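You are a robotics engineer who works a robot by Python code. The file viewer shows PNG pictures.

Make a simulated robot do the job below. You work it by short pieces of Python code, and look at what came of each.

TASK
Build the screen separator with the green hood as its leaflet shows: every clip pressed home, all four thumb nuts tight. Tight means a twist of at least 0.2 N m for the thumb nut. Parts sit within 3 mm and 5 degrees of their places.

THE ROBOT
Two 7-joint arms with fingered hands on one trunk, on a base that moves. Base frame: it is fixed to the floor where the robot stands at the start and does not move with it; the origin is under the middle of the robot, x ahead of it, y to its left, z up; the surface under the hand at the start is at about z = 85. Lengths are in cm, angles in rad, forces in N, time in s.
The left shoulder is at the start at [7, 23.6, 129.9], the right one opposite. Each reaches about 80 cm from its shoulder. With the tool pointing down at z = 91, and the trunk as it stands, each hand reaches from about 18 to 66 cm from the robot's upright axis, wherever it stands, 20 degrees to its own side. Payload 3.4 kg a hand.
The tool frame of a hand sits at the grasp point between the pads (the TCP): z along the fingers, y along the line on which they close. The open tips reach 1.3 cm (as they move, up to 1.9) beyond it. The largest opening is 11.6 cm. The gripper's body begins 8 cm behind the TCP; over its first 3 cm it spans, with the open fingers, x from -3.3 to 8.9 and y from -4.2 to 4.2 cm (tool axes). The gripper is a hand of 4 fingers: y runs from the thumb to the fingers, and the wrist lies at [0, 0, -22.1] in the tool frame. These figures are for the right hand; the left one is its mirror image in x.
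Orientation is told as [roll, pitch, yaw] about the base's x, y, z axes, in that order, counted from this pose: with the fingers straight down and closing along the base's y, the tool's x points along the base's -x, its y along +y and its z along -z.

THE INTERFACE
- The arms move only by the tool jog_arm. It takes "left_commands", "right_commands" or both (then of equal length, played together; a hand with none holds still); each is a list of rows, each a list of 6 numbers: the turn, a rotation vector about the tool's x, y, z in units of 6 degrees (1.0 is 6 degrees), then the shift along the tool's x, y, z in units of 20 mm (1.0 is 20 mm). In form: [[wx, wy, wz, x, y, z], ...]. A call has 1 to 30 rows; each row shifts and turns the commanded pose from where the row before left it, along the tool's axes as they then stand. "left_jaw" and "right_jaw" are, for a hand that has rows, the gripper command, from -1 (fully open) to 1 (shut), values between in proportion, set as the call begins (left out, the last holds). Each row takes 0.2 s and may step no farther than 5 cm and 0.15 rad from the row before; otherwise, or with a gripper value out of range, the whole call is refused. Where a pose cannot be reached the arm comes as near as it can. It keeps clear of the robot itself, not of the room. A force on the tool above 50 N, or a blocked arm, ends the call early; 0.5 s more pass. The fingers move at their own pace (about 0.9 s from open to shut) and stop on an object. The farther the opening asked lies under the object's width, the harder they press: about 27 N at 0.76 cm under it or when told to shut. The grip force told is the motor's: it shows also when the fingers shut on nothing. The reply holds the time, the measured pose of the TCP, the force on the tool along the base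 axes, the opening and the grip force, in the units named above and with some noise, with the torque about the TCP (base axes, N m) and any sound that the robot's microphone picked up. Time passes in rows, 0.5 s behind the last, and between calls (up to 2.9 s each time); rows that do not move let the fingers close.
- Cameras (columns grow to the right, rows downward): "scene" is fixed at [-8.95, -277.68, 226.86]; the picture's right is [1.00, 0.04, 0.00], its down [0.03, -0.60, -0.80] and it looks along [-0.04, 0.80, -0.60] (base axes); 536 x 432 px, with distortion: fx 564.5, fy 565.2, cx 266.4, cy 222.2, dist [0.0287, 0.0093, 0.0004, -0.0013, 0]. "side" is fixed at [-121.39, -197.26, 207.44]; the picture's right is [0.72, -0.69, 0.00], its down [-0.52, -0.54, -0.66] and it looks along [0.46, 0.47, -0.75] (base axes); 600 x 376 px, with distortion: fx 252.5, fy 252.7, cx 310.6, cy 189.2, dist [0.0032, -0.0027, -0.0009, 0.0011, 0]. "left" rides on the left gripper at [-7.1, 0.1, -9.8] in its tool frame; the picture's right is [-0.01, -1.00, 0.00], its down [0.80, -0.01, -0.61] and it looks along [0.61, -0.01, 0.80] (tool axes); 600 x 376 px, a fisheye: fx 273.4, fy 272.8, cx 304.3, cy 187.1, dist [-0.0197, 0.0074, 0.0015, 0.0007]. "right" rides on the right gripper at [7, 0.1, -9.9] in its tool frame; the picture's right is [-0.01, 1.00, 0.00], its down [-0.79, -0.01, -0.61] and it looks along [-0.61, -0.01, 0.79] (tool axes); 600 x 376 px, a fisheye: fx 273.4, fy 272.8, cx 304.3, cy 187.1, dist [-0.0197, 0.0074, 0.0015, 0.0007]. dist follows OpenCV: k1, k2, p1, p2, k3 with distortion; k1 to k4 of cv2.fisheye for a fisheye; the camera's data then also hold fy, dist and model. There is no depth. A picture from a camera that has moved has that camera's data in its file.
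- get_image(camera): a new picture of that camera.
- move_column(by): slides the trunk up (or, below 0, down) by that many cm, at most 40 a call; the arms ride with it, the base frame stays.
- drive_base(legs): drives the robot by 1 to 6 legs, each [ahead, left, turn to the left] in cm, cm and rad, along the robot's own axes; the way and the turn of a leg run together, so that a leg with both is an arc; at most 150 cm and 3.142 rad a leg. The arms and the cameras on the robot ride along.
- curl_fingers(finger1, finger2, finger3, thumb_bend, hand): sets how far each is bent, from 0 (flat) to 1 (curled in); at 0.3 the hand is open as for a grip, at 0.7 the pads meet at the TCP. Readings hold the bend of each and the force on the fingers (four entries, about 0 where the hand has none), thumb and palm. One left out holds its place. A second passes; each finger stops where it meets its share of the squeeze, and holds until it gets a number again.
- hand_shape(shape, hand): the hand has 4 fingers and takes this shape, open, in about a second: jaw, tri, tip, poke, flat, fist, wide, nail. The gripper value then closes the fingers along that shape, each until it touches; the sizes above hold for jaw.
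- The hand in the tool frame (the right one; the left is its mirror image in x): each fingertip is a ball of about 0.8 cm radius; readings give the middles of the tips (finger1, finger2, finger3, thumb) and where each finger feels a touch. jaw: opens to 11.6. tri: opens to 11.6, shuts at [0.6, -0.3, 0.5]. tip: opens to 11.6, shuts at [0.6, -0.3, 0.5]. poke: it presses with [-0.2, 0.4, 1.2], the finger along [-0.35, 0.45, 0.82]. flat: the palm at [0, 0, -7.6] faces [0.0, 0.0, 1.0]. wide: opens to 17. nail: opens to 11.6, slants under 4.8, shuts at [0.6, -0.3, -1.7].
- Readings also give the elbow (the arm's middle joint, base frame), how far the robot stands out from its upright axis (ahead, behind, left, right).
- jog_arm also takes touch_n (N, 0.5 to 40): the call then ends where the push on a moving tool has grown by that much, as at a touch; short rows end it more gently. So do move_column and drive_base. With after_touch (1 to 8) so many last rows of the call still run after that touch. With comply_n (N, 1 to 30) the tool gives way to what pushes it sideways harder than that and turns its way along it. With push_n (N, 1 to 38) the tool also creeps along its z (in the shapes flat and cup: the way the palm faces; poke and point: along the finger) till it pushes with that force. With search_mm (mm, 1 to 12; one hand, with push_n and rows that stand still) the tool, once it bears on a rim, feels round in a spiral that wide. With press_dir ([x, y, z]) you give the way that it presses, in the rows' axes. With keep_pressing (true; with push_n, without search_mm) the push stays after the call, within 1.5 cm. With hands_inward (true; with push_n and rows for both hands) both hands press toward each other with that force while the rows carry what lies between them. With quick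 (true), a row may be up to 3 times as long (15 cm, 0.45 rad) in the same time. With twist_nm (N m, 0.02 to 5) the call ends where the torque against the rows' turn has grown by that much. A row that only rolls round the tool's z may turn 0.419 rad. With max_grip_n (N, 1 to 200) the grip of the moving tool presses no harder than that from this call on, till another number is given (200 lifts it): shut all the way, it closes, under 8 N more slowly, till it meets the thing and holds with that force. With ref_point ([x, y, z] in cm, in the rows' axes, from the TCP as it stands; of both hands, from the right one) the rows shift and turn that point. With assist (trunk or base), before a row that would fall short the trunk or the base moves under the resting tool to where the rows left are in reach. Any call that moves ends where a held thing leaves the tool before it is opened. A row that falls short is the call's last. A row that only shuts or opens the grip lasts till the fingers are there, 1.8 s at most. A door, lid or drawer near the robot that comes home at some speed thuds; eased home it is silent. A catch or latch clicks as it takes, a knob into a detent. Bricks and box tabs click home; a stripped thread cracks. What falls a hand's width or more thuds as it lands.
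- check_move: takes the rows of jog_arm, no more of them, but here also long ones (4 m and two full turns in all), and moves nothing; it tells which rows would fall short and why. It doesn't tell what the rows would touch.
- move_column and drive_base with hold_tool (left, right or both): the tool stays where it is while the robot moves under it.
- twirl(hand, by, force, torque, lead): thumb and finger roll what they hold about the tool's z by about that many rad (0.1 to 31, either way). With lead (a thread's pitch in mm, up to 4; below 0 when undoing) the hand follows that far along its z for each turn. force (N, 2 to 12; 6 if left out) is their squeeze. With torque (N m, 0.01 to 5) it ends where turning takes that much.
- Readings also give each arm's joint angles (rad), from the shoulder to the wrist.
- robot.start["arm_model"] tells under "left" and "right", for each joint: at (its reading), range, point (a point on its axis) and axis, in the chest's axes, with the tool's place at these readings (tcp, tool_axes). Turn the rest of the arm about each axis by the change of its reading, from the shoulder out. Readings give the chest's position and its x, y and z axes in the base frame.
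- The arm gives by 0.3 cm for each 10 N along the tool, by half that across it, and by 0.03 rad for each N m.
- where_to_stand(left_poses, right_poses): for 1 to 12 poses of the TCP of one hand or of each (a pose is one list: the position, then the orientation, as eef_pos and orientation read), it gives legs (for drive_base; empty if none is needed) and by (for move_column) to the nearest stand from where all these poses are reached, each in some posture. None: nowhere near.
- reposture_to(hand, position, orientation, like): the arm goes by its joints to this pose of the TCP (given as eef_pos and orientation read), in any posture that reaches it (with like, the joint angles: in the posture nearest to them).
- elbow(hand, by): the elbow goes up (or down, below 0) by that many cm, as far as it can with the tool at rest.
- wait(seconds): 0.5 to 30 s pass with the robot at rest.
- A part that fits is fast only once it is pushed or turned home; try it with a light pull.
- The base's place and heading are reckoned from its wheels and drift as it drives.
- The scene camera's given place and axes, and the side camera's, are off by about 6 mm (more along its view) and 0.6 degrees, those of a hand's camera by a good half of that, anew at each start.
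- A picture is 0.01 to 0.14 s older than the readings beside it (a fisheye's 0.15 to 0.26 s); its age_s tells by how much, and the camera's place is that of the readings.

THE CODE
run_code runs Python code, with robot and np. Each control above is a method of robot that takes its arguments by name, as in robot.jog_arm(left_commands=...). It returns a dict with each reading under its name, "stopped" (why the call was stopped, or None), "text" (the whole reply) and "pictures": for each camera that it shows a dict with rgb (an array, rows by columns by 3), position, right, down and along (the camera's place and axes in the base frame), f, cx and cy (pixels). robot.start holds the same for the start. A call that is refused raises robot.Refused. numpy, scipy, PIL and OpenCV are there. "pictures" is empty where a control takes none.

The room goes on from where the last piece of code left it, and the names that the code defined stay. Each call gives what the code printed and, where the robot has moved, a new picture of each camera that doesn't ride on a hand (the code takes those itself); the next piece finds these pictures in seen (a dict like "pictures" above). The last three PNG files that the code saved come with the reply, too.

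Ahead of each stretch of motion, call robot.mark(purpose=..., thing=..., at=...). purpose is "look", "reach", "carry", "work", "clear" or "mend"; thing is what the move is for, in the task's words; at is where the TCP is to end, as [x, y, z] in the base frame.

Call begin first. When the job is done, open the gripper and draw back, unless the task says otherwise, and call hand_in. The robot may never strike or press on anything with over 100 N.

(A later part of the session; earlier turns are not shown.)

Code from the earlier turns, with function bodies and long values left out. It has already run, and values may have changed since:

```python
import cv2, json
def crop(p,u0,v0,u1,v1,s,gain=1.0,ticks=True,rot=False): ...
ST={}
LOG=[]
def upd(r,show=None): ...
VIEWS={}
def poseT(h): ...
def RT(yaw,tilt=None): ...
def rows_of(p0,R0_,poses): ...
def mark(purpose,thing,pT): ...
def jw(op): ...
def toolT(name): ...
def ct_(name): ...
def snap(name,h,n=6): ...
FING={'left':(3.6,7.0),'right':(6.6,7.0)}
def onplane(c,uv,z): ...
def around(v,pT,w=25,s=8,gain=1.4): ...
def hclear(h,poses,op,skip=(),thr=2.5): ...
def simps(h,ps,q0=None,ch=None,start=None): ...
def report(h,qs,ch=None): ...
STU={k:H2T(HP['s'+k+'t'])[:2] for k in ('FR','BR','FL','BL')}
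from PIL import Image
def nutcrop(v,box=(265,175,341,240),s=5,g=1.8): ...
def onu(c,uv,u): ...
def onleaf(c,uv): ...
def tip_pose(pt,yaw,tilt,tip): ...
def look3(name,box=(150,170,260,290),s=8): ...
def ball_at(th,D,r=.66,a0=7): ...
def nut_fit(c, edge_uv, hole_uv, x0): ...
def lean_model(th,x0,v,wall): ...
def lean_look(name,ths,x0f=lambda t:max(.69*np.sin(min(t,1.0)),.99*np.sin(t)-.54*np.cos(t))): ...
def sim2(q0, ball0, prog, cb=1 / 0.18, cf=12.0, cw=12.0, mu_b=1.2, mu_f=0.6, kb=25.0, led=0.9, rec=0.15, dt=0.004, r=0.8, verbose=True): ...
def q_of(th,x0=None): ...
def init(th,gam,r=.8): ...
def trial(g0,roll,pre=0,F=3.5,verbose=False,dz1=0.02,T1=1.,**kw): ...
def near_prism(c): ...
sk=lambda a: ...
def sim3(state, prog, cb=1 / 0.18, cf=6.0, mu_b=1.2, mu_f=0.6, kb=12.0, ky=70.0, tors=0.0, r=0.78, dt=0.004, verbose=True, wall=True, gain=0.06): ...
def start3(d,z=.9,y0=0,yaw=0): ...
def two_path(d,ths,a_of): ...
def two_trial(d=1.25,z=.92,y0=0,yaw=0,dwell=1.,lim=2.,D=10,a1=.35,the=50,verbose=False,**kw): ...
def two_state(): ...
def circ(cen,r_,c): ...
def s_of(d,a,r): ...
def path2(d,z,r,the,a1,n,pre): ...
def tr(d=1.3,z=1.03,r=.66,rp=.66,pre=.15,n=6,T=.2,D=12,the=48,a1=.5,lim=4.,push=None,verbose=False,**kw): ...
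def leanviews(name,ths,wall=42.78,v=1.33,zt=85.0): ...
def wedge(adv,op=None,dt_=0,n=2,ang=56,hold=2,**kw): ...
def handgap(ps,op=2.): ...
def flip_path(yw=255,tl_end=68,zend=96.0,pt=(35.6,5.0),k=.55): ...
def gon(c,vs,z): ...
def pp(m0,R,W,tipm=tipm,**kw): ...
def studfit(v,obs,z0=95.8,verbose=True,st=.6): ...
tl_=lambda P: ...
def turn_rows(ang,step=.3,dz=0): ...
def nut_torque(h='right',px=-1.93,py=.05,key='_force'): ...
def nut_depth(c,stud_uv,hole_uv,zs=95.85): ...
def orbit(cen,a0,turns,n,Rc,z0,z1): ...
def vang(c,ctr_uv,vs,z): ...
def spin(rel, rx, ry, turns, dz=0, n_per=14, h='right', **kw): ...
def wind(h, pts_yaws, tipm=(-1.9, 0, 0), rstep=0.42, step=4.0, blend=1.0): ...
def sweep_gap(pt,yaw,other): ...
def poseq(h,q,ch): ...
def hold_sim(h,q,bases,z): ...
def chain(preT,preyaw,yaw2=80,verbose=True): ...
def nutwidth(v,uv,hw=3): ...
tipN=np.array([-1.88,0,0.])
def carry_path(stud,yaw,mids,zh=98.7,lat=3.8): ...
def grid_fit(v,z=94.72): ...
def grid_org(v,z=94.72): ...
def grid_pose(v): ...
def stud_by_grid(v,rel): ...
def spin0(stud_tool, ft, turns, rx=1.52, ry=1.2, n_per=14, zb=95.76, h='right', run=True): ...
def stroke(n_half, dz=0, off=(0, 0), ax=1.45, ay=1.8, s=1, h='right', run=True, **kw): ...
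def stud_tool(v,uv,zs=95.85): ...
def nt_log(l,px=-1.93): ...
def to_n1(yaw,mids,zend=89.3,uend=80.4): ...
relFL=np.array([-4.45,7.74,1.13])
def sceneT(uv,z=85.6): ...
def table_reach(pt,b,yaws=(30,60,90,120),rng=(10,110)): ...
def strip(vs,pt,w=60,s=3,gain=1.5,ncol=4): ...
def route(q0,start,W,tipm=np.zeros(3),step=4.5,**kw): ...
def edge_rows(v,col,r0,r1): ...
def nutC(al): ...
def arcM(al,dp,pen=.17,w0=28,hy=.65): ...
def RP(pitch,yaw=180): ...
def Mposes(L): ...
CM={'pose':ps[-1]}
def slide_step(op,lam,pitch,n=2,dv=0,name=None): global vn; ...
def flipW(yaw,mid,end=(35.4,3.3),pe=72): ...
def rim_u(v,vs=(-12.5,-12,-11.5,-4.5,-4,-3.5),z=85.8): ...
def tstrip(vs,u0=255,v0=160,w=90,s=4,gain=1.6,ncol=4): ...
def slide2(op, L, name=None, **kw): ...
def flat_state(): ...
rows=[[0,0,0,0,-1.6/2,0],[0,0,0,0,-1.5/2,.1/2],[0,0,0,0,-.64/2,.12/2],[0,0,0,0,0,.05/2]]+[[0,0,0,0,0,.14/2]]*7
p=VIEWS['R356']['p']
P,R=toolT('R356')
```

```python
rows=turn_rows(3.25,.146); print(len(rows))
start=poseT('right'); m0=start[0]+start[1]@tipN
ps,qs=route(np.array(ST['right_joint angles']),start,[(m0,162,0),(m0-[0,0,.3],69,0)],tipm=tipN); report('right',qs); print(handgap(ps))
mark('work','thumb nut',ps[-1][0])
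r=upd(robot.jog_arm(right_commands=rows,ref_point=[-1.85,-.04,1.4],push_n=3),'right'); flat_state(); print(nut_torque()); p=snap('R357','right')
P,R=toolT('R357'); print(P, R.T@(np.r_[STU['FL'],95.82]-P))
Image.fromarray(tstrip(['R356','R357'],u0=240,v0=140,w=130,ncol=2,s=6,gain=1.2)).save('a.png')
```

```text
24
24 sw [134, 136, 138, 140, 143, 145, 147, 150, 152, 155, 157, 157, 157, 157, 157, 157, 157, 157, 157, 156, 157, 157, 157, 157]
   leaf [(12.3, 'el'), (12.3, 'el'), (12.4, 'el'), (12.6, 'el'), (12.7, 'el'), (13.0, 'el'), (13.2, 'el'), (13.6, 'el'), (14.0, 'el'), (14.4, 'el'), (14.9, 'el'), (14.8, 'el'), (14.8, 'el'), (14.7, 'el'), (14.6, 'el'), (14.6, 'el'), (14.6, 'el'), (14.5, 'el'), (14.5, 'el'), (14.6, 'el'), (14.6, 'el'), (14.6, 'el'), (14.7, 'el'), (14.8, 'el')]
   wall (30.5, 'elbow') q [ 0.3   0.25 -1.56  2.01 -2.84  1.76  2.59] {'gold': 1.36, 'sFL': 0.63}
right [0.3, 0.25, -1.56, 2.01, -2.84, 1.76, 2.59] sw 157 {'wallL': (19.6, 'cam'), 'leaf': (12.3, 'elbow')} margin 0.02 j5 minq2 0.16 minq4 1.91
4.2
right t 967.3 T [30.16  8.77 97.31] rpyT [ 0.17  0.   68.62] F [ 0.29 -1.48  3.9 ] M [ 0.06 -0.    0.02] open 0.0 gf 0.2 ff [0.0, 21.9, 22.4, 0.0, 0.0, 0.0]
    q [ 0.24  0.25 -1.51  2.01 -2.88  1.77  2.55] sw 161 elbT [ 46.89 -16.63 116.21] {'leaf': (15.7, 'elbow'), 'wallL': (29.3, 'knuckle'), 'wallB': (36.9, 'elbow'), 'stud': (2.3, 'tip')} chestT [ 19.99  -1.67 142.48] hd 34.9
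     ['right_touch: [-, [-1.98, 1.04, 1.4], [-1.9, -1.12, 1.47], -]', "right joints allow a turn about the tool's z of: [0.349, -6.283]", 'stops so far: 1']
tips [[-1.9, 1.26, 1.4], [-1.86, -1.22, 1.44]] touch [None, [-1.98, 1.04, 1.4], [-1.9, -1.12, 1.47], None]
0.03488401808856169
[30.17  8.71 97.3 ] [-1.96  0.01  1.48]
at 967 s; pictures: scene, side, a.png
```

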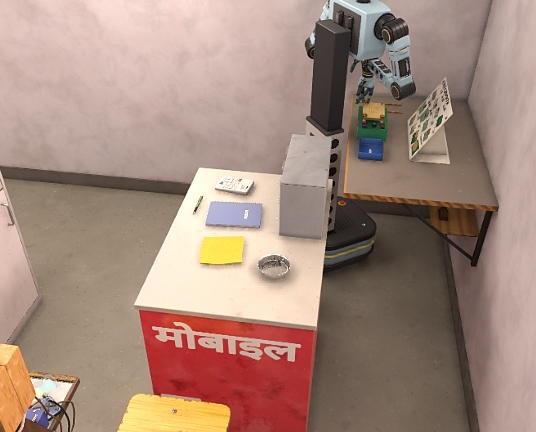

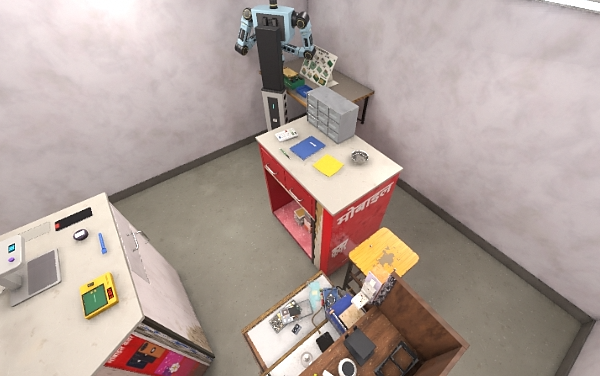

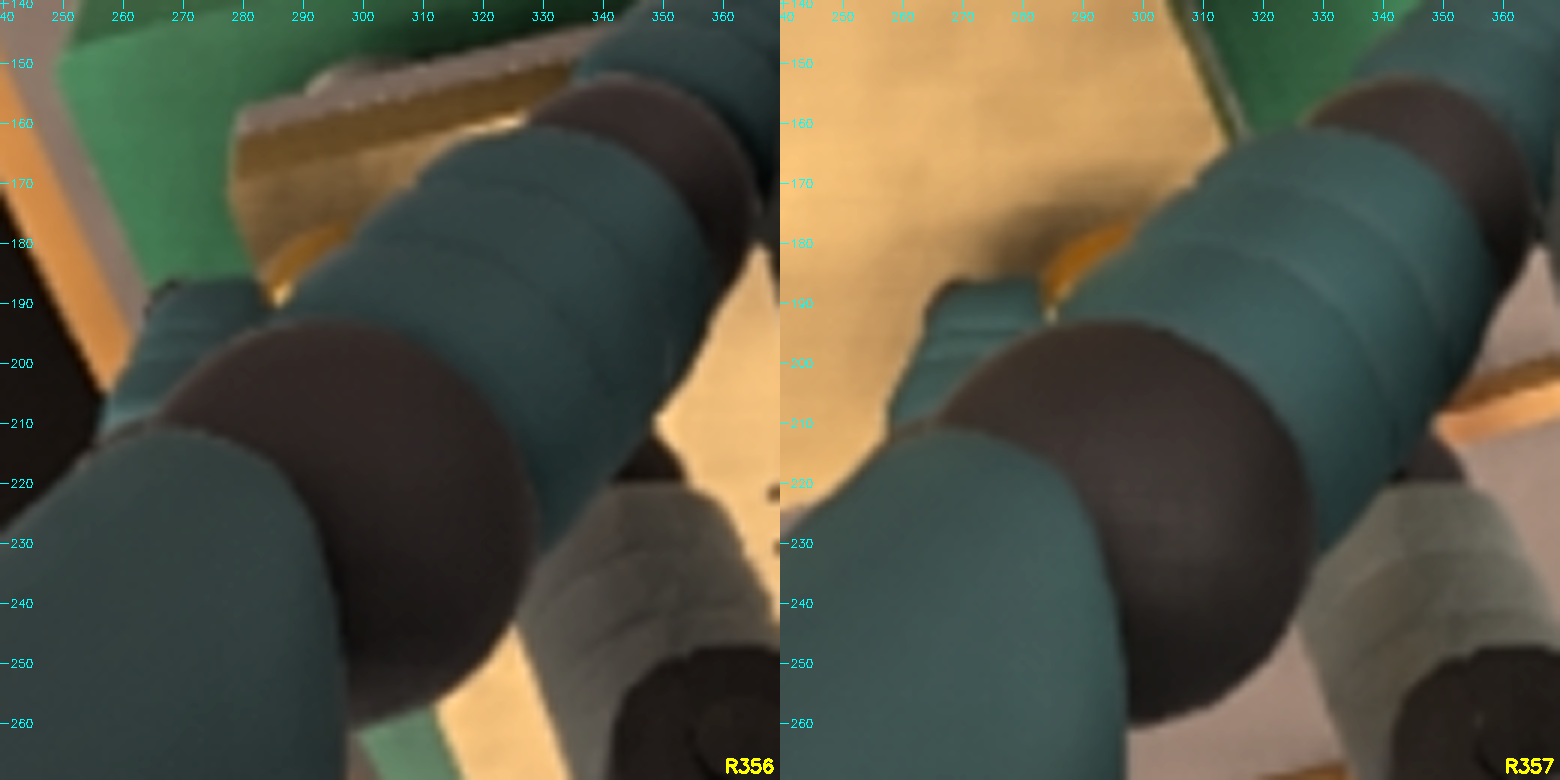

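```python
mark('work','thumb nut',poseT('right')[0])
r=upd(robot.hand_shape(shape='jaw',hand='right'),'right'); FING['right']=(6.6,7.4); p=snap('R358','right')
Image.fromarray(crop(p,265,160,345,240,10,1.0)).save('a.png')
for i in range(348,380):
    L_=LOG[i]; tp=np.array(L_['right_fingertips']); print(i,L_['time'],np.round(L_['right_eef_pos'],2).tolist(),np.round(np.degrees(L_['right_orientation'])[2],0),L_.get('right_shape'),'F',np.round(L_['right_force'],0).tolist(),'M',np.round(L_['right_moment'][2],2),'ff',np.round(L_['right_finger forces'][:5],0).tolist(),'tips',tp[[1,2],1].round(2).tolist(),(L_.get('stopped') or '')[:60])
```

```text
right t 968.2 T [30.19  8.73 97.22] rpyT [ 0.06  0.11 68.68] F [-0.29 -0.14 -0.3 ] M [-0.03  0.03 -0.02] open 11.58 gf 0.2 ff [0.0, 0.0, 0.0, 0.0, 0.0, 0.0]
    q [ 0.27  0.25 -1.53  2.01 -2.86  1.76  2.57] sw 159 elbT [ 47.19 -16.03 116.53] {'leaf': (15.3, 'elbow'), 'wallL': (29.3, 'knuckle'), 'wallB': (36.4, 'elbow'), 'stud': (2.1, 'tip')} chestT [ 19.98  -1.62 142.41] hd 34.9
     ['stops so far: 1']
348 751.4 [31.08, -9.71, 97.26] 119.0 flat F [2.0, -3.0, 3.0] M 0.03 ff [0.0, 22.0, 22.0, 0.0, 0.0] tips [1.57, -1.64] 
349 752.3 [31.12, -9.56, 97.22] 119.0 jaw F [-0.0, 0.0, -0.0] M -0.02 ff [0.0, 0.0, 0.0, 0.0, 0.0] tips [6.42, -6.42] 
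350 754.4 [39.22, -4.83, 97.33] -82.0 jaw F [1.0, -1.0, -1.0] M -0.03 ff [0.0, 0.0, 0.0, 0.0, 0.0] tips [6.57, -6.54] 
351 759.6 [35.55, -5.89, 97.12] -82.0 jaw F [14.0, -4.0, 31.0] M 0.54 ff [0.0, 0.0, 38.0, 0.0, 0.0] tips [6.57, -5.5] 
352 761.1 [33.8, -6.08, 97.19] -82.0 jaw F [-0.0, -0.0, -0.0] M -0.02 ff [0.0, 0.0, 0.0, 0.0, 0.0] tips [6.57, -6.62] 
353 762.0 [33.82, -6.08, 97.18] -82.0 tip F [0.0, 0.0, 0.0] M 0.01 ff [0.0, 0.0, 0.0, 0.0, 0.0] tips [6.57, -6.62] 
354 763.3 [29.99, -6.16, 97.66] -82.0 tip F [0.0, 1.0, 0.0] M 0.02 ff [0.0, 0.0, 0.0, 0.0, 0.0] tips [2.74, -2.73] 
355 769.6 [30.02, -5.93, 96.24] -82.0 tip F [-2.0, 1.0, -0.0] M -0.08 ff [0.0, 0.0, 2.0, 0.0, 0.0] tips [2.15, -1.97] 
356 775.8 [30.03, -5.79, 96.38] -82.0 tip F [-4.0, 2.0, 1.0] M -0.12 ff [0.0, 0.0, 4.0, 0.0, 0.0] tips [2.15, -1.73] 
357 782.1 [30.2, -6.14, 96.35] -82.0 tip F [0.0, 0.0, -0.0] M -0.03 ff [0.0, 0.0, 0.0, 0.0, 0.0] tips [2.13, -2.14] 
358 788.4 [29.99, -5.98, 96.34] -82.0 tip F [0.0, 0.0, 0.0] M 0.04 ff [0.0, 0.0, 0.0, 0.0, 0.0] tips [2.15, -2.04] 
359 792.8 [30.06, -6.08, 96.17] -82.0 tip F [-0.0, -0.0, -1.0] M 0.01 ff [0.0, 0.0, 0.0, 0.0, 0.0] tips [2.05, -2.26] 
360 793.7 [29.8, -6.12, 97.03] -75.0 tip F [0.0, -1.0, 0.0] M -0.05 ff [0.0, 0.0, 0.0, 0.0, 0.0] tips [6.44, -6.61] 
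361 794.6 [29.76, -6.12, 97.04] -75.0 flat F [-1.0, 0.0, -0.0] M 0.0 ff [0.0, 1.0, 2.0, 0.0, 0.0] tips [1.83, -1.93] 
362 795.8 [29.66, -6.16, 97.07] -75.0 flat F [0.0, -0.0, 1.0] M -0.03 ff [0.0, 4.0, 4.0, 0.0, 0.0] tips [1.48, -1.4] 
363 797.4 [29.76, -6.1, 97.05] -75.0 flat F [-0.0, 0.0, -0.0] M -0.01 ff [0.0, 3.0, 3.0, 0.0, 0.0] tips [1.28, -1.61] stopped in row 1 (right hand): the torque grew by the amount
364 798.3 [29.73, -6.13, 97.04] -75.0 jaw F [-0.0, -0.0, 0.0] M 0.01 ff [0.0, 0.0, 0.0, 0.0, 0.0] tips [6.19, -6.28] 
365 799.6 [30.47, -5.97, 96.96] -97.0 jaw F [0.0, 1.0, -0.0] M 0.02 ff [0.0, 0.0, 0.0, 0.0, 0.0] tips [6.66, -6.65] 
366 800.5 [30.36, -5.86, 97.05] -97.0 flat F [-2.0, 2.0, 14.0] M 0.19 ff [0.0, 1.0, 0.0, 0.0, 0.0] tips [1.72, -1.63] 
367 801.7 [30.34, -5.86, 97.03] -97.0 flat F [-0.0, 4.0, 0.0] M 0.04 ff [0.0, 4.0, 2.0, 0.0, 0.0] tips [1.46, -1.29] 
368 802.9 [30.39, -5.87, 97.0] -97.0 fingers F [2.0, 4.0, 1.0] M 0.03 ff [0.0, 5.0, 4.0, 0.0, 0.0] tips [1.42, -1.34] 
369 803.8 [30.38, -5.92, 97.01] -97.0 jaw F [0.0, -1.0, 0.0] M -0.02 ff [0.0, 0.0, 0.0, 0.0, 0.0] tips [6.39, -6.35] 
370 806.8 [30.47, -5.94, 96.22] -97.0 jaw F [0.0, -0.0, 8.0] M 0.02 ff [0.0, 0.0, 0.0, 0.0, 0.0] tips [2.36, -2.34] 
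371 809.0 [30.54, -5.59, 96.1] -97.0 jaw F [0.0, 10.0, 1.0] M 0.03 ff [0.0, 14.0, 9.0, 0.0, 0.0] tips [1.26, -1.18] 
372 813.0 [32.02, -6.97, 96.48] -147.0 jaw F [2.0, 1.0, 3.0] M -0.04 ff [0.0, 17.0, 11.0, 0.0, 0.0] tips [0.98, -1.18] stopped in row 10 (right hand): the torque grew by the amoun
373 813.8 [31.83, -6.92, 97.18] -147.0 jaw F [-0.0, 0.0, -0.0] M -0.03 ff [0.0, 0.0, 0.0, 0.0, 0.0] tips [6.39, -6.4] 
374 814.5 [31.88, -6.95, 97.05] -151.0 jaw F [-1.0, -0.0, -1.0] M -0.02 ff [0.0, 0.0, 0.0, 0.0, 0.0] tips [6.46, -6.63] 
375 815.4 [31.84, -7.02, 97.06] -151.0 flat F [-1.0, -0.0, 0.0] M 0.01 ff [0.0, 2.0, 2.0, 0.0, 0.0] tips [1.6, -1.57] 
376 816.6 [31.81, -7.05, 97.02] -151.0 flat F [0.0, -0.0, 0.0] M 0.01 ff [0.0, 3.0, 2.0, 0.0, 0.0] tips [1.53, -1.4] 
377 817.5 [31.81, -7.04, 97.02] -151.0 jaw F [0.0, -0.0, 0.0] M -0.02 ff [0.0, 0.0, 0.0, 0.0, 0.0] tips [6.39, -6.35] 
378 820.3 [32.0, -7.01, 96.28] -151.0 jaw F [-0.0, -1.0, 0.0] M -0.02 ff [0.0, 0.0, 0.0, 0.0, 0.0] tips [2.21, -2.25] 
379 821.4 [31.96, -6.9, 96.17] -151.0 jaw F [0.0, -1.0, 1.0] M -0.01 ff [0.0, 0.0, 0.0, 0.0, 0.0] tips [2.08, -1.92]
at 968 s; pictures: scene, side, a.png
```

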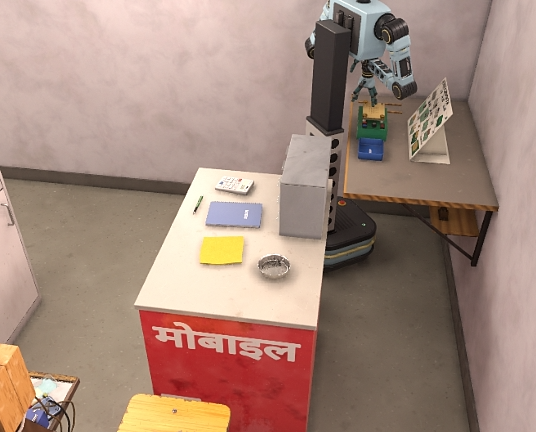

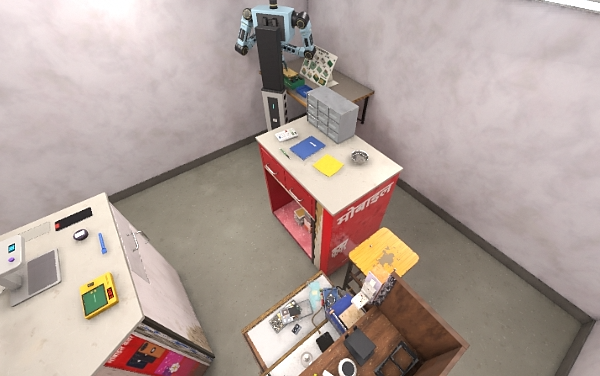

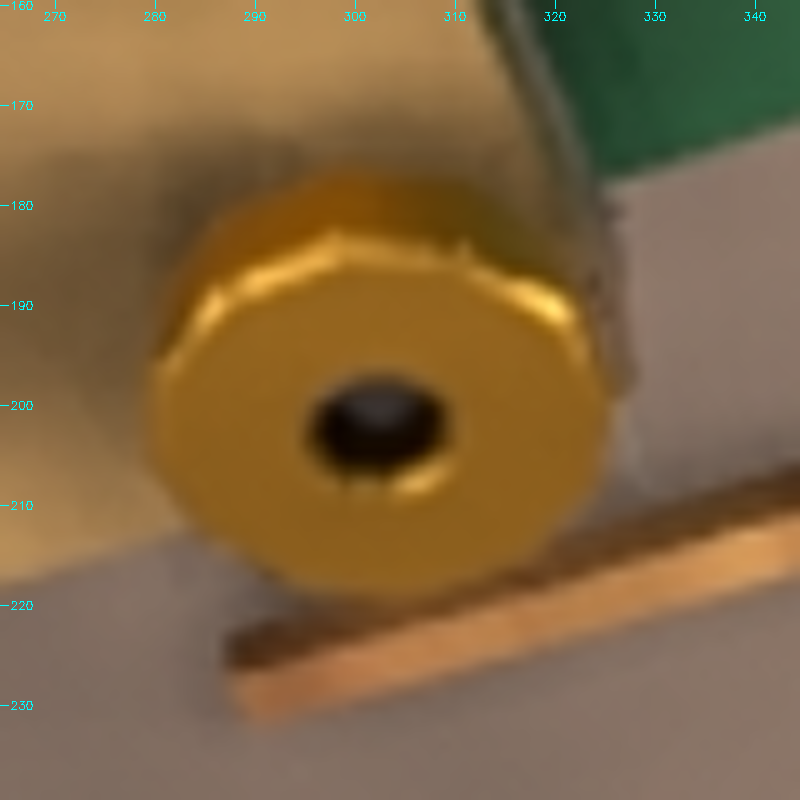

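```python
c=ct_('R358'); print('depth',nut_depth(c,(302.5,198.6),(302.3,202.3),95.82), stud_tool('R358',(302.3,202.3),96.1), onplane(c,(302.3,202.3),96.1))
for i in list(range(320,338))+list(range(379,388)):
    L_=LOG[i]; tp=np.array(L_['right_fingertips']); print(i,L_['time'],np.round(L_['right_eef_pos'],2).tolist(),np.round(np.degrees(L_['right_orientation'])[2],0),L_.get('right_shape'),'F',np.round(L_['right_force'],0).tolist(),'M',np.round(L_['right_moment'][2],2),'ff',np.round(L_['right_finger forces'][:5],0).tolist(),'tips',tp[[1,2],1].round(2).tolist(),(L_.get('stopped') or '')[:60])
vs=[k for k in ['R%d'%i for i in range(250,296)] if k in VIEWS and toolT(k)[0][2]>95 and VIEWS[k]['tips'][3,1]<0]
ims=[]
for k in vs:
    P,R=toolT(k); s=min(STU.values(),key=lambda a:np.linalg.norm(a-(P+R@tipN)[:2])); ims.append(around(k,np.r_[s,95.8],16,7,1.))
while len(ims)%8: ims.append(np.zeros_like(ims[0]))
Image.fromarray(np.vstack([np.hstack(ims[i:i+8]) for i in range(0,len(ims),8)])).save('a.png')
```

```text
depth 0.3 [-1.73 -0.04  1.08] [30.87 10.4  96.1 ]
320 667.0 [36.78, -8.86, 97.23] 0.0 flat F [4.0, 3.0, 4.0] M 0.08 ff [0.0, 23.0, 22.0, 0.0, 0.0] tips [1.42, -1.16] 
321 667.9 [36.6, -9.08, 97.02] 0.0 jaw F [0.0, 1.0, -0.0] M 0.0 ff [0.0, 0.0, 0.0, 0.0, 0.0] tips [6.26, -6.43] 
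322 674.5 [36.31, -13.36, 96.14] 0.0 jaw F [0.0, -0.0, 1.0] M 0.01 ff [0.0, 0.0, 0.0, 0.0, 0.0] tips [6.69, -6.6] 
323 680.9 [37.0, -13.8, 96.31] 0.0 jaw F [-1.0, 0.0, -0.0] M 0.05 ff [0.0, 1.0, 0.0, 0.0, 0.0] tips [6.75, -6.6] 
324 687.3 [37.17, -13.97, 96.18] 0.0 jaw F [-1.0, 2.0, 0.0] M 0.04 ff [0.0, 2.0, 0.0, 0.0, 0.0] tips [6.92, -6.6] 
325 693.5 [37.0, -14.42, 96.23] 0.0 jaw F [1.0, 2.0, 0.0] M -0.01 ff [0.0, 2.0, 0.0, 0.0, 0.0] tips [7.23, -6.6] 
326 696.9 [38.34, -6.99, 97.39] -73.0 jaw F [1.0, 1.0, 0.0] M 0.01 ff [0.0, 0.0, 0.0, 0.0, 0.0] tips [6.68, -6.6] 
327 697.5 [38.13, -7.07, 97.06] -73.0 jaw F [-1.0, -0.0, -1.0] M -0.01 ff [0.0, 0.0, 0.0, 0.0, 0.0] tips [6.68, -6.6] 
328 698.4 [38.16, -7.06, 97.06] -73.0 flat F [1.0, 0.0, 1.0] M 0.06 ff [0.0, 2.0, 2.0, 0.0, 0.0] tips [1.8, -1.84] 
329 699.6 [38.13, -7.08, 97.05] -73.0 flat F [-1.0, -0.0, 1.0] M 0.03 ff [0.0, 7.0, 8.0, 0.0, 0.0] tips [1.73, -1.62] 
330 703.6 [40.49, -7.97, 96.94] -157.0 flat F [1.0, 0.0, 2.0] M 0.11 ff [0.0, 23.0, 23.0, 0.0, 0.0] tips [1.73, -1.59] stopped in row 12 (right hand): the torque grew by the amoun
331 707.5 [40.68, -9.09, 97.08] 171.0 flat F [1.0, -0.0, -0.0] M 0.18 ff [0.0, 24.0, 24.0, 0.0, 0.0] tips [1.73, -1.59] stopped in row 11 (right hand): the torque grew by the amoun
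332 708.6 [40.65, -9.4, 97.12] 162.0 flat F [2.0, 1.0, 1.0] M 0.28 ff [0.0, 25.0, 26.0, 0.0, 0.0] tips [1.73, -1.59] 
333 709.5 [40.6, -9.43, 97.08] 161.0 jaw F [-1.0, -0.0, 0.0] M 0.02 ff [0.0, 0.0, 0.0, 0.0, 0.0] tips [6.35, -6.42] 
334 713.7 [40.19, -44.3, 112.85] 55.0 jaw F [-0.0, 1.0, -0.0] M 0.0 ff [0.0, 0.0, 0.0, 0.0, 0.0] tips [6.6, -6.67] 
335 714.9 [40.21, -44.38, 119.76] 55.0 jaw F [-1.0, 0.0, 0.0] M -0.01 ff [0.0, 0.0, 0.0, 0.0, 0.0] tips [6.6, -6.67] 
336 720.6 [71.06, -14.9, 119.65] 90.0 jaw F [-0.0, -0.0, 0.0] M 0.0 ff [0.0, 0.0, 0.0, 0.0, 0.0] tips [6.6, -6.67] 
337 724.1 [74.85, -36.89, 89.28] 75.0 jaw F [0.0, 0.0, -1.0] M -0.01 ff [0.0, 0.0, 0.0, 0.0, 0.0] tips [6.6, -6.67] 
379 821.4 [31.96, -6.9, 96.17] -151.0 jaw F [0.0, -1.0, 1.0] M -0.01 ff [0.0, 0.0, 0.0, 0.0, 0.0] tips [2.08, -1.92] 
380 823.8 [32.19, -7.7, 96.73] -175.0 jaw F [-0.0, -0.0, 6.0] M 0.14 ff [0.0, 11.0, 11.0, 0.0, 0.0] tips [1.3, -1.09] 
381 826.1 [32.06, -8.51, 96.68] 159.0 jaw F [2.0, -2.0, 13.0] M 0.29 ff [0.0, 18.0, 16.0, 0.0, 0.0] tips [1.3, -1.03] 
382 827.0 [31.94, -8.7, 96.74] 152.0 jaw F [2.0, -1.0, 15.0] M 0.27 ff [0.0, 19.0, 19.0, 0.0, 0.0] tips [1.3, -1.0] 
383 831.3 [72.41, -28.68, 119.29] 72.0 jaw F [-0.0, -1.0, 0.0] M -0.02 ff [0.0, 0.0, 0.0, 0.0, 0.0] tips [6.57, -6.62] 
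384 834.6 [76.65, -30.86, 89.38] 29.0 jaw F [0.0, 1.0, -0.0] M -0.02 ff [0.0, 0.0, 0.0, 0.0, 0.0] tips [6.57, -6.62] 
385 835.6 [76.5, -30.86, 87.2] 29.0 jaw F [0.0, 0.0, 0.0] M 0.02 ff [0.0, 0.0, 0.0, 0.0, 0.0] tips [6.57, -6.62] 
386 836.1 [76.26, -30.98, 87.39] 29.0 jaw F [0.0, -1.0, 1.0] M -0.04 ff [0.0, 0.0, 0.0, 0.0, 0.0] tips [6.57, -6.62] 
387 837.0 [76.26, -30.95, 87.39] 29.0 flat F [-0.0, 0.0, 0.0] M -0.01 ff [0.0, 1.0, 2.0, 0.0, 0.0] tips [1.89, -1.82]
at 968 s; pictures: a.png
```

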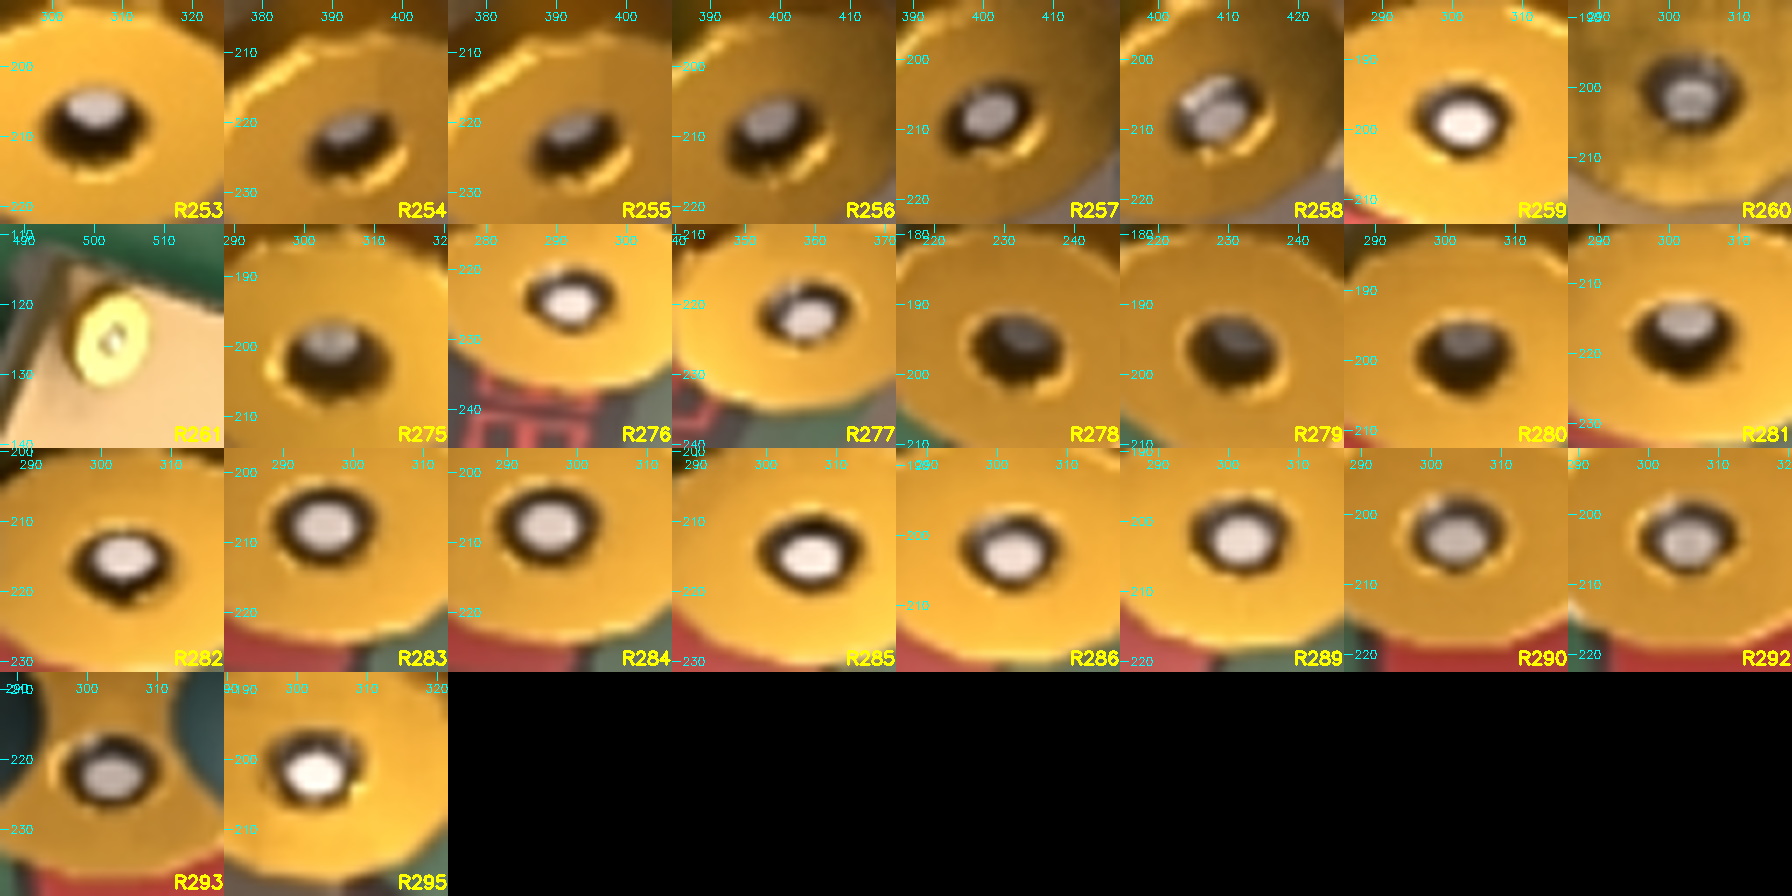

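```python
start=poseT('right'); S_=STU['FL']
ps=wind('right',[((S_[0],S_[1]-.1,97.7),80),((S_[0],S_[1],97.8),160),((S_[0],S_[1],97.6),235),((S_[0],S_[1],97.2),243)],rstep=.4)
qs=simps('right',ps); report('right',qs); print(len(ps),handgap(ps,8),hclear('right',ps,6,skip=('nutA','nut3'),thr=2.5))
mark('work','thumb nut',np.r_[S_,96.35]-RT(243)@tipN)
r=upd(robot.jog_arm(right_commands=rows_of(*start,ps),right_jaw=jw(2.7),quick=True),'right'); CM['pose']=ps[-1]; p=snap('R359','right'); flat_state()
Image.fromarray(crop(p,265,160,345,240,10,1.0)).save('a.png')
```

```text
right [1.03, 0.03, -2.03, 1.9, -2.25, 1.36, 0.01] sw 106 {'wallL': (20.1, 'cam'), 'leaf': (10.9, 'elbow')} margin 0.05 j5 minq2 0.03 minq4 1.90
9 5.3 {'gold': 1.27}
right t 970.6 T [31.74 12.37 97.09] rpyT [   0.      0.06 -117.02] F [ 0.52 -0.94  0.5 ] M [ 0.02  0.02 -0.02] open 2.75 gf 0.1 ff [0.1, 0.1, 0.1, 0.0, 0.0, 0.1]
    q [ 1.18 -0.05 -2.13  1.91 -2.15  1.24  0.1 ] sw 95 elbT [ 57.01  -0.07 130.48] {'leaf': (16.5, 'elbow'), 'wallL': (20.1, 'cam'), 'wallB': (26.6, 'elbow'), 'stud': (0.9, 'tip')} chestT [ 19.94  -1.63 142.39] hd 34.9
     ["right joints allow a turn about the tool's z of: [3.491, -3.316]", 'stops so far: 1']
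tips [[-1.94, 2.21, 0.55], [-1.91, -2.07, 0.47]] touch None
at 971 s; pictures: scene, side, a.png
```

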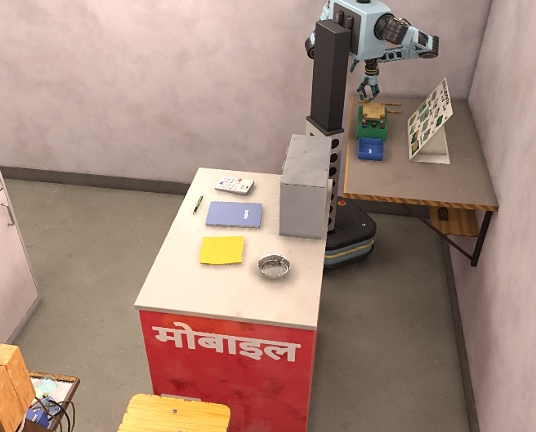

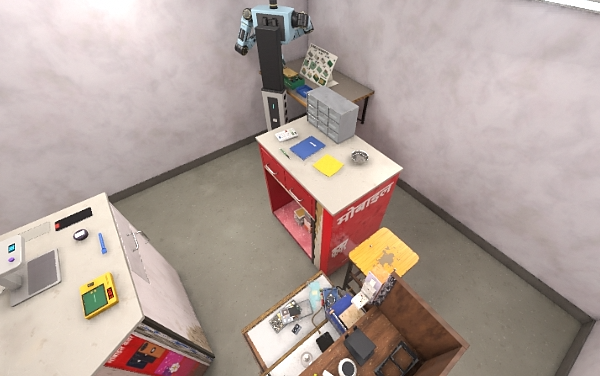

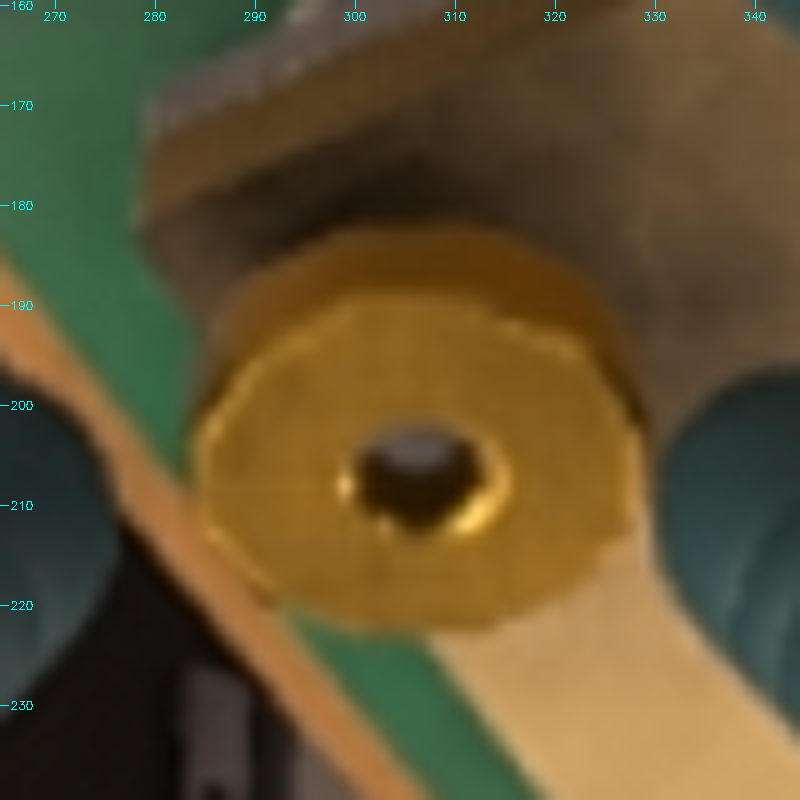

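```python
c=ct_('R359'); s=stud_tool('R359',(306.5,207.3),96.15); print(s,nut_depth(c,(306.3,202.8),(306.5,207.3),95.82))
off=(s[0]+1.9,s[1]-.03); print(off, toolT('R359')[0])
r=stroke(5,dz=.72,off=off,ax=1.5,ay=1.9,s=1); flat_state(); p=snap('R360','right')
Image.fromarray(crop(p,265,175,345,255,10,1.0)).save('a.png')
```

```text
[-1.97  0.17  0.96] 0.36
(np.float64(-0.07310669941866377), np.float64(0.1405003620744267)) [31.66 12.39 97.12]
right t 976.9 T [31.84 12.06 96.42] rpyT [   0.      0.06 -117.02] F [-0.02  0.2  -0.4 ] M [-0.01 -0.04  0.02] open 2.82 gf 0.1 ff [0.0, 0.1, 0.1, 0.1, 0.1, 0.0]
    q [ 1.17 -0.05 -2.15  1.89 -2.16  1.23  0.11] sw 95 elbT [ 57.05  -0.18 130.37] {'leaf': (16.5, 'elbow'), 'wallL': (20.3, 'cam'), 'wallB': (26.7, 'elbow'), 'stud': (0.5, 'tip')} chestT [ 19.96  -1.66 142.54] hd 34.9
     ["right joints allow a turn about the tool's z of: [3.491, -3.316]", 'stops so far: 1']
tips [[-1.94, 2.21, 0.55], [-1.98, -2.22, 0.47]] touch None
at 977 s; pictures: scene, side, a.png
```

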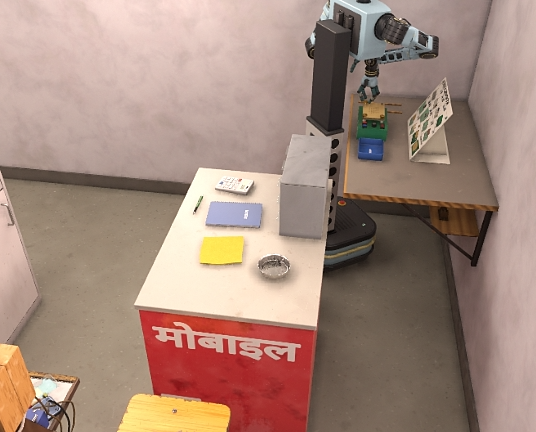

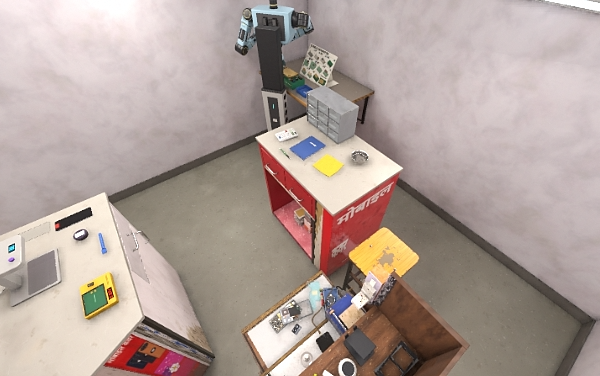

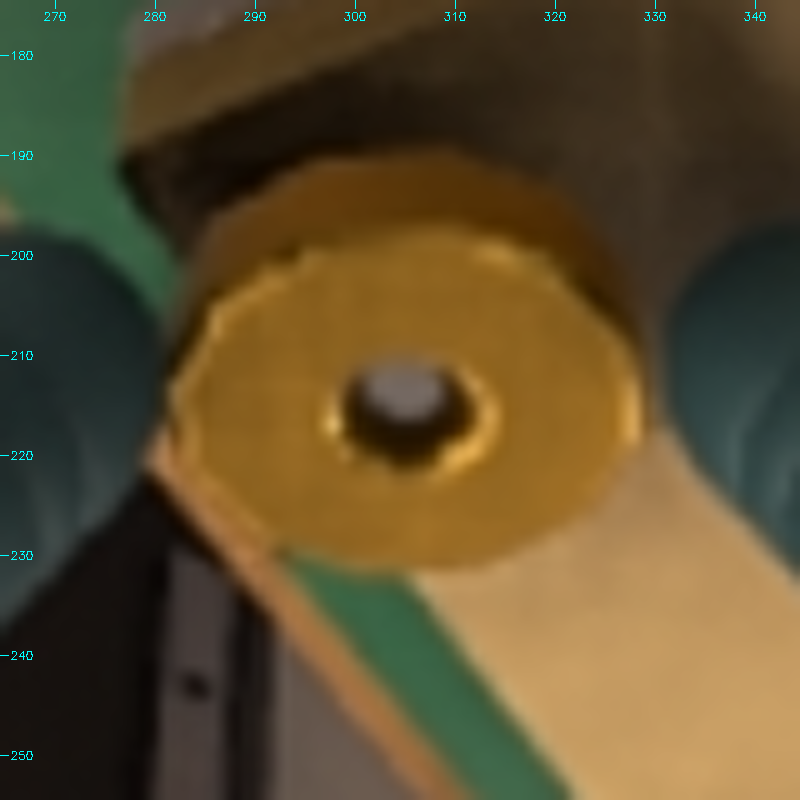

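```python
c=ct_('R360'); s=stud_tool('R360',(305,213.2),95.82); print(s,nut_depth(c,(305,213.2),(305.4,215.9),95.82))
r=stroke(5,dz=.08,off=(0,.1),ax=1.5,ay=1.9,s=-1); flat_state(); p=snap('R361','right')
Image.fromarray(crop(p,285,195,325,235,20,1.0)).save('a.png')
```

```text
[-2.06  0.09  0.62] 0.2
right t 983.3 T [31.87 12.17 96.42] rpyT [   0.11    0.   -117.02] F [ 0.21 -0.07  0.4 ] M [-0.    0.02 -0.03] open 2.82 gf 0.2 ff [0.0, 0.0, 0.0, 0.0, 0.0, 0.0]
    q [ 1.19 -0.06 -2.16  1.89 -2.15  1.21  0.12] sw 93 elbT [ 57.01   0.13 130.9 ] {'leaf': (16.7, 'elbow'), 'wallL': (20.3, 'cam'), 'wallB': (26.6, 'elbow'), 'stud': (0.3, 'tip')} chestT [ 19.98  -1.63 142.43] hd 34.9
     ["right joints allow a turn about the tool's z of: [3.491, -3.316]", 'stops so far: 1']
tips [[-1.95, 2.1, 0.4], [-1.98, -2.22, 0.47]] touch None
at 983 s; pictures: scene, side, a.png
```

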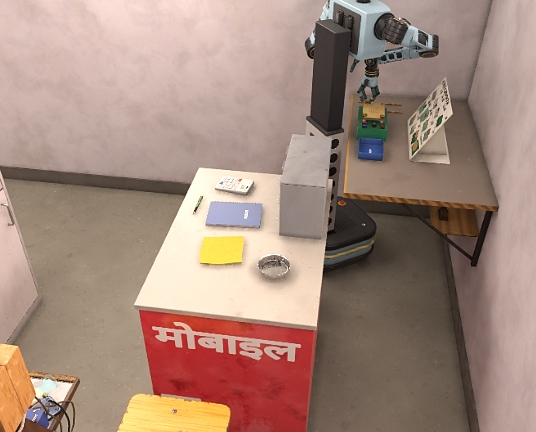

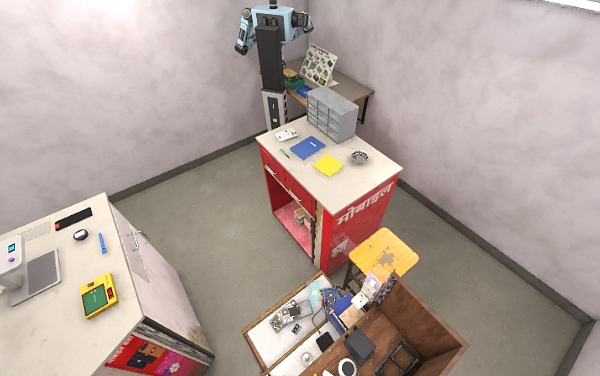

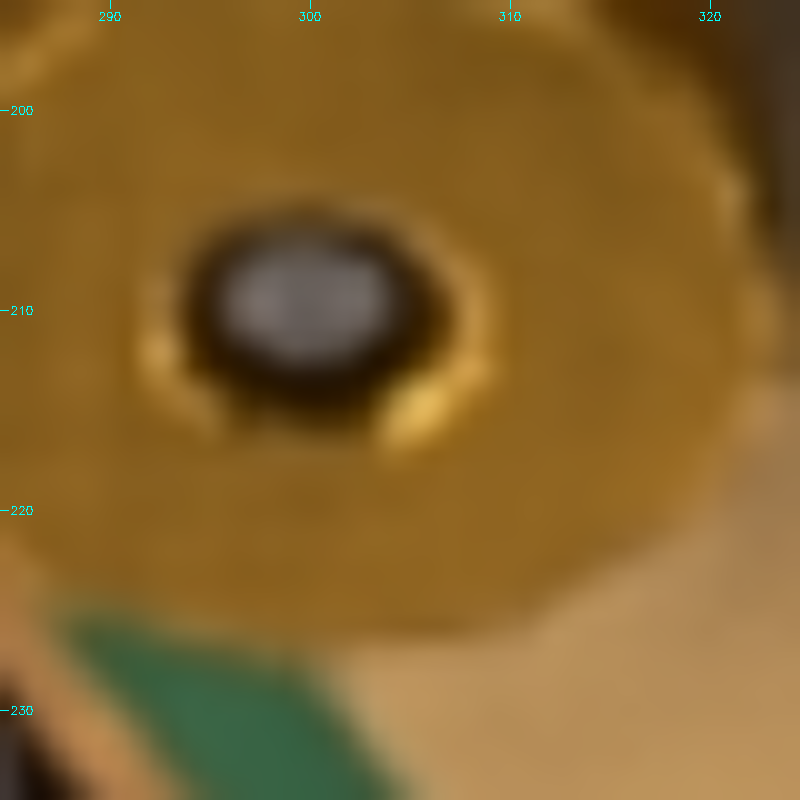

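```python
c=ct_('R361'); s=stud_tool('R361',(299.8,209.6),95.82); print(s,nut_depth(c,(299.8,209.6),(300.2,210.4),95.82), toolT('R361')[0])
r=stroke(5,dz=.1,off=(0,-.15),ax=1.5,ay=1.9,s=1); flat_state(); p=snap('R362','right')
Image.fromarray(crop(p,285,195,325,235,20,1.0)).save('a.png'); Image.fromarray(crop(p,265,175,345,255,10,1.0)).save('b.png')
```

```text
[-1.81 -0.17  0.62] 0.06 [31.81 12.2  96.44]
right t 989.7 T [31.74 12.34 96.31] rpyT [   0.      0.06 -117.02] F [-0.55  0.33  0.6 ] M [ 0.04  0.   -0.01] open 2.81 gf 0.0 ff [0.0, 0.1, 0.1, 0.1, 0.0, 0.0]
    q [ 1.2  -0.08 -2.18  1.88 -2.14  1.19  0.13] sw 92 elbT [ 56.93   0.7  131.24] {'leaf': (17.2, 'elbow'), 'wallL': (20.1, 'cam'), 'wallB': (26.9, 'elbow'), 'stud': (0.6, 'tip')} chestT [ 19.95  -1.64 142.55] hd 34.9
     ["right joints allow a turn about the tool's z of: [3.491, -3.316]", 'stops so far: 1']
tips [[-1.97, 2.24, 0.36], [-1.93, -2.11, 0.37]] touch None
at 990 s; pictures: scene, side, a.png, b.png
```

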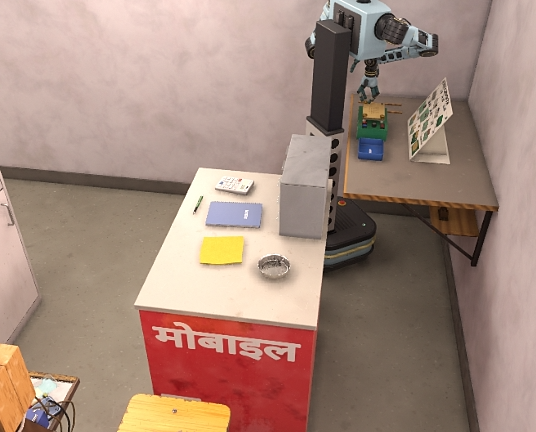

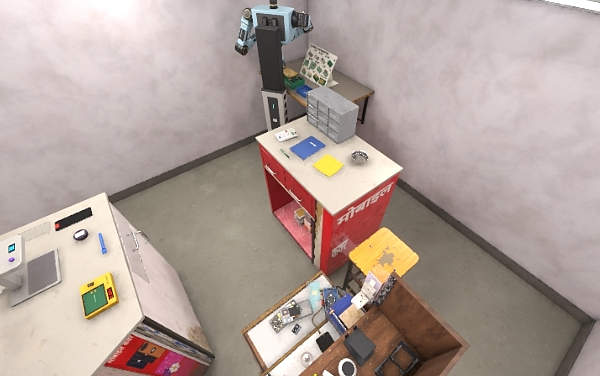

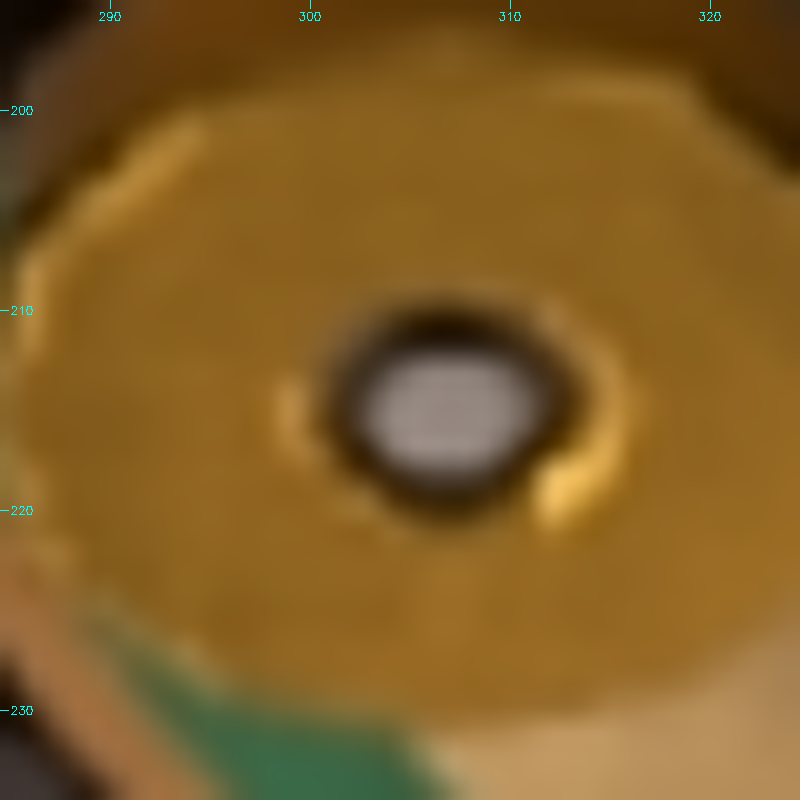

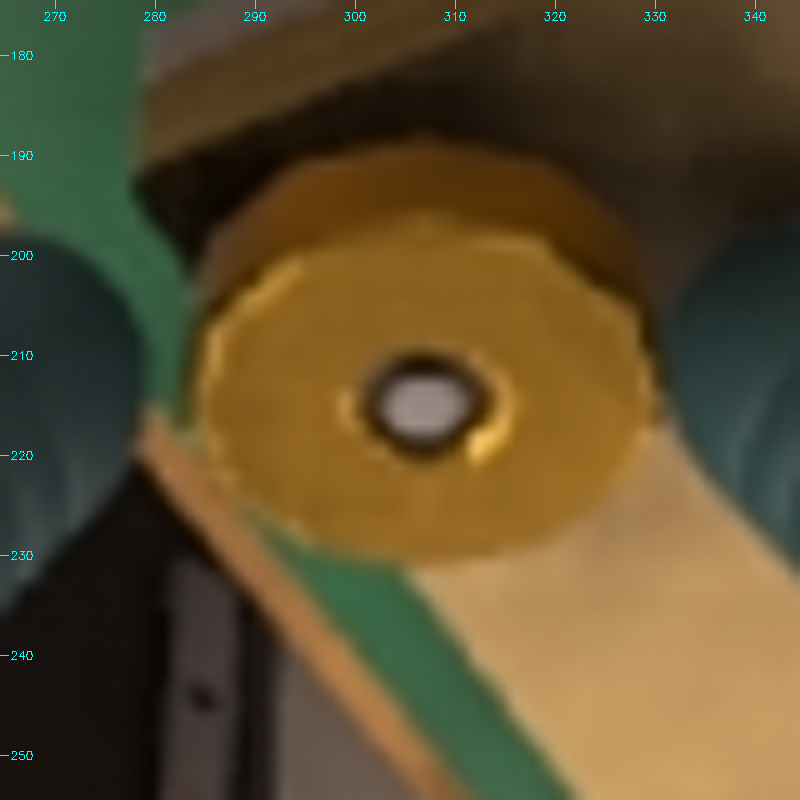

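```python
c=ct_('R362'); s=stud_tool('R362',(307,215.1),95.82); print(s,nut_depth(c,(307,215.1),(307,214.9),95.82), toolT('R362')[0])
r=stroke(3,dz=.03,off=(-.03,.13),ax=1.5,ay=1.9,s=-1); flat_state(); p=snap('R363','right')
Image.fromarray(crop(p,280,192,325,237,18,1.0)).save('a.png'); Image.fromarray(crop(p,265,175,345,255,10,1.0)).save('b.png')
```

```text
[-2.08  0.19  0.49] -0.01 [31.67 12.41 96.32]
right t 993.9 T [31.87 12.23 96.26] rpyT [   0.      0.   -117.02] F [-0.46  0.45 -0.9 ] M [-0.03  0.02 -0.01] open 2.72 gf 0.1 ff [0.0, 0.0, 0.0, 0.0, 0.0, 0.0]
    q [ 1.21 -0.07 -2.18  1.89 -2.14  1.19  0.13] sw 92 elbT [ 56.83   0.47 131.49] {'leaf': (17.3, 'elbow'), 'wallL': (20.3, 'cam'), 'wallB': (26.8, 'elbow'), 'stud': (0.4, 'tip')} chestT [ 19.87  -1.68 142.5 ] hd 34.9
     ["right joints allow a turn about the tool's z of: [3.491, -3.316]", 'stops so far: 1']
tips [[-1.91, 2.06, 0.57], [-1.88, -2.12, 0.5]] touch None
at 994 s; pictures: scene, side, a.png, b.png
```

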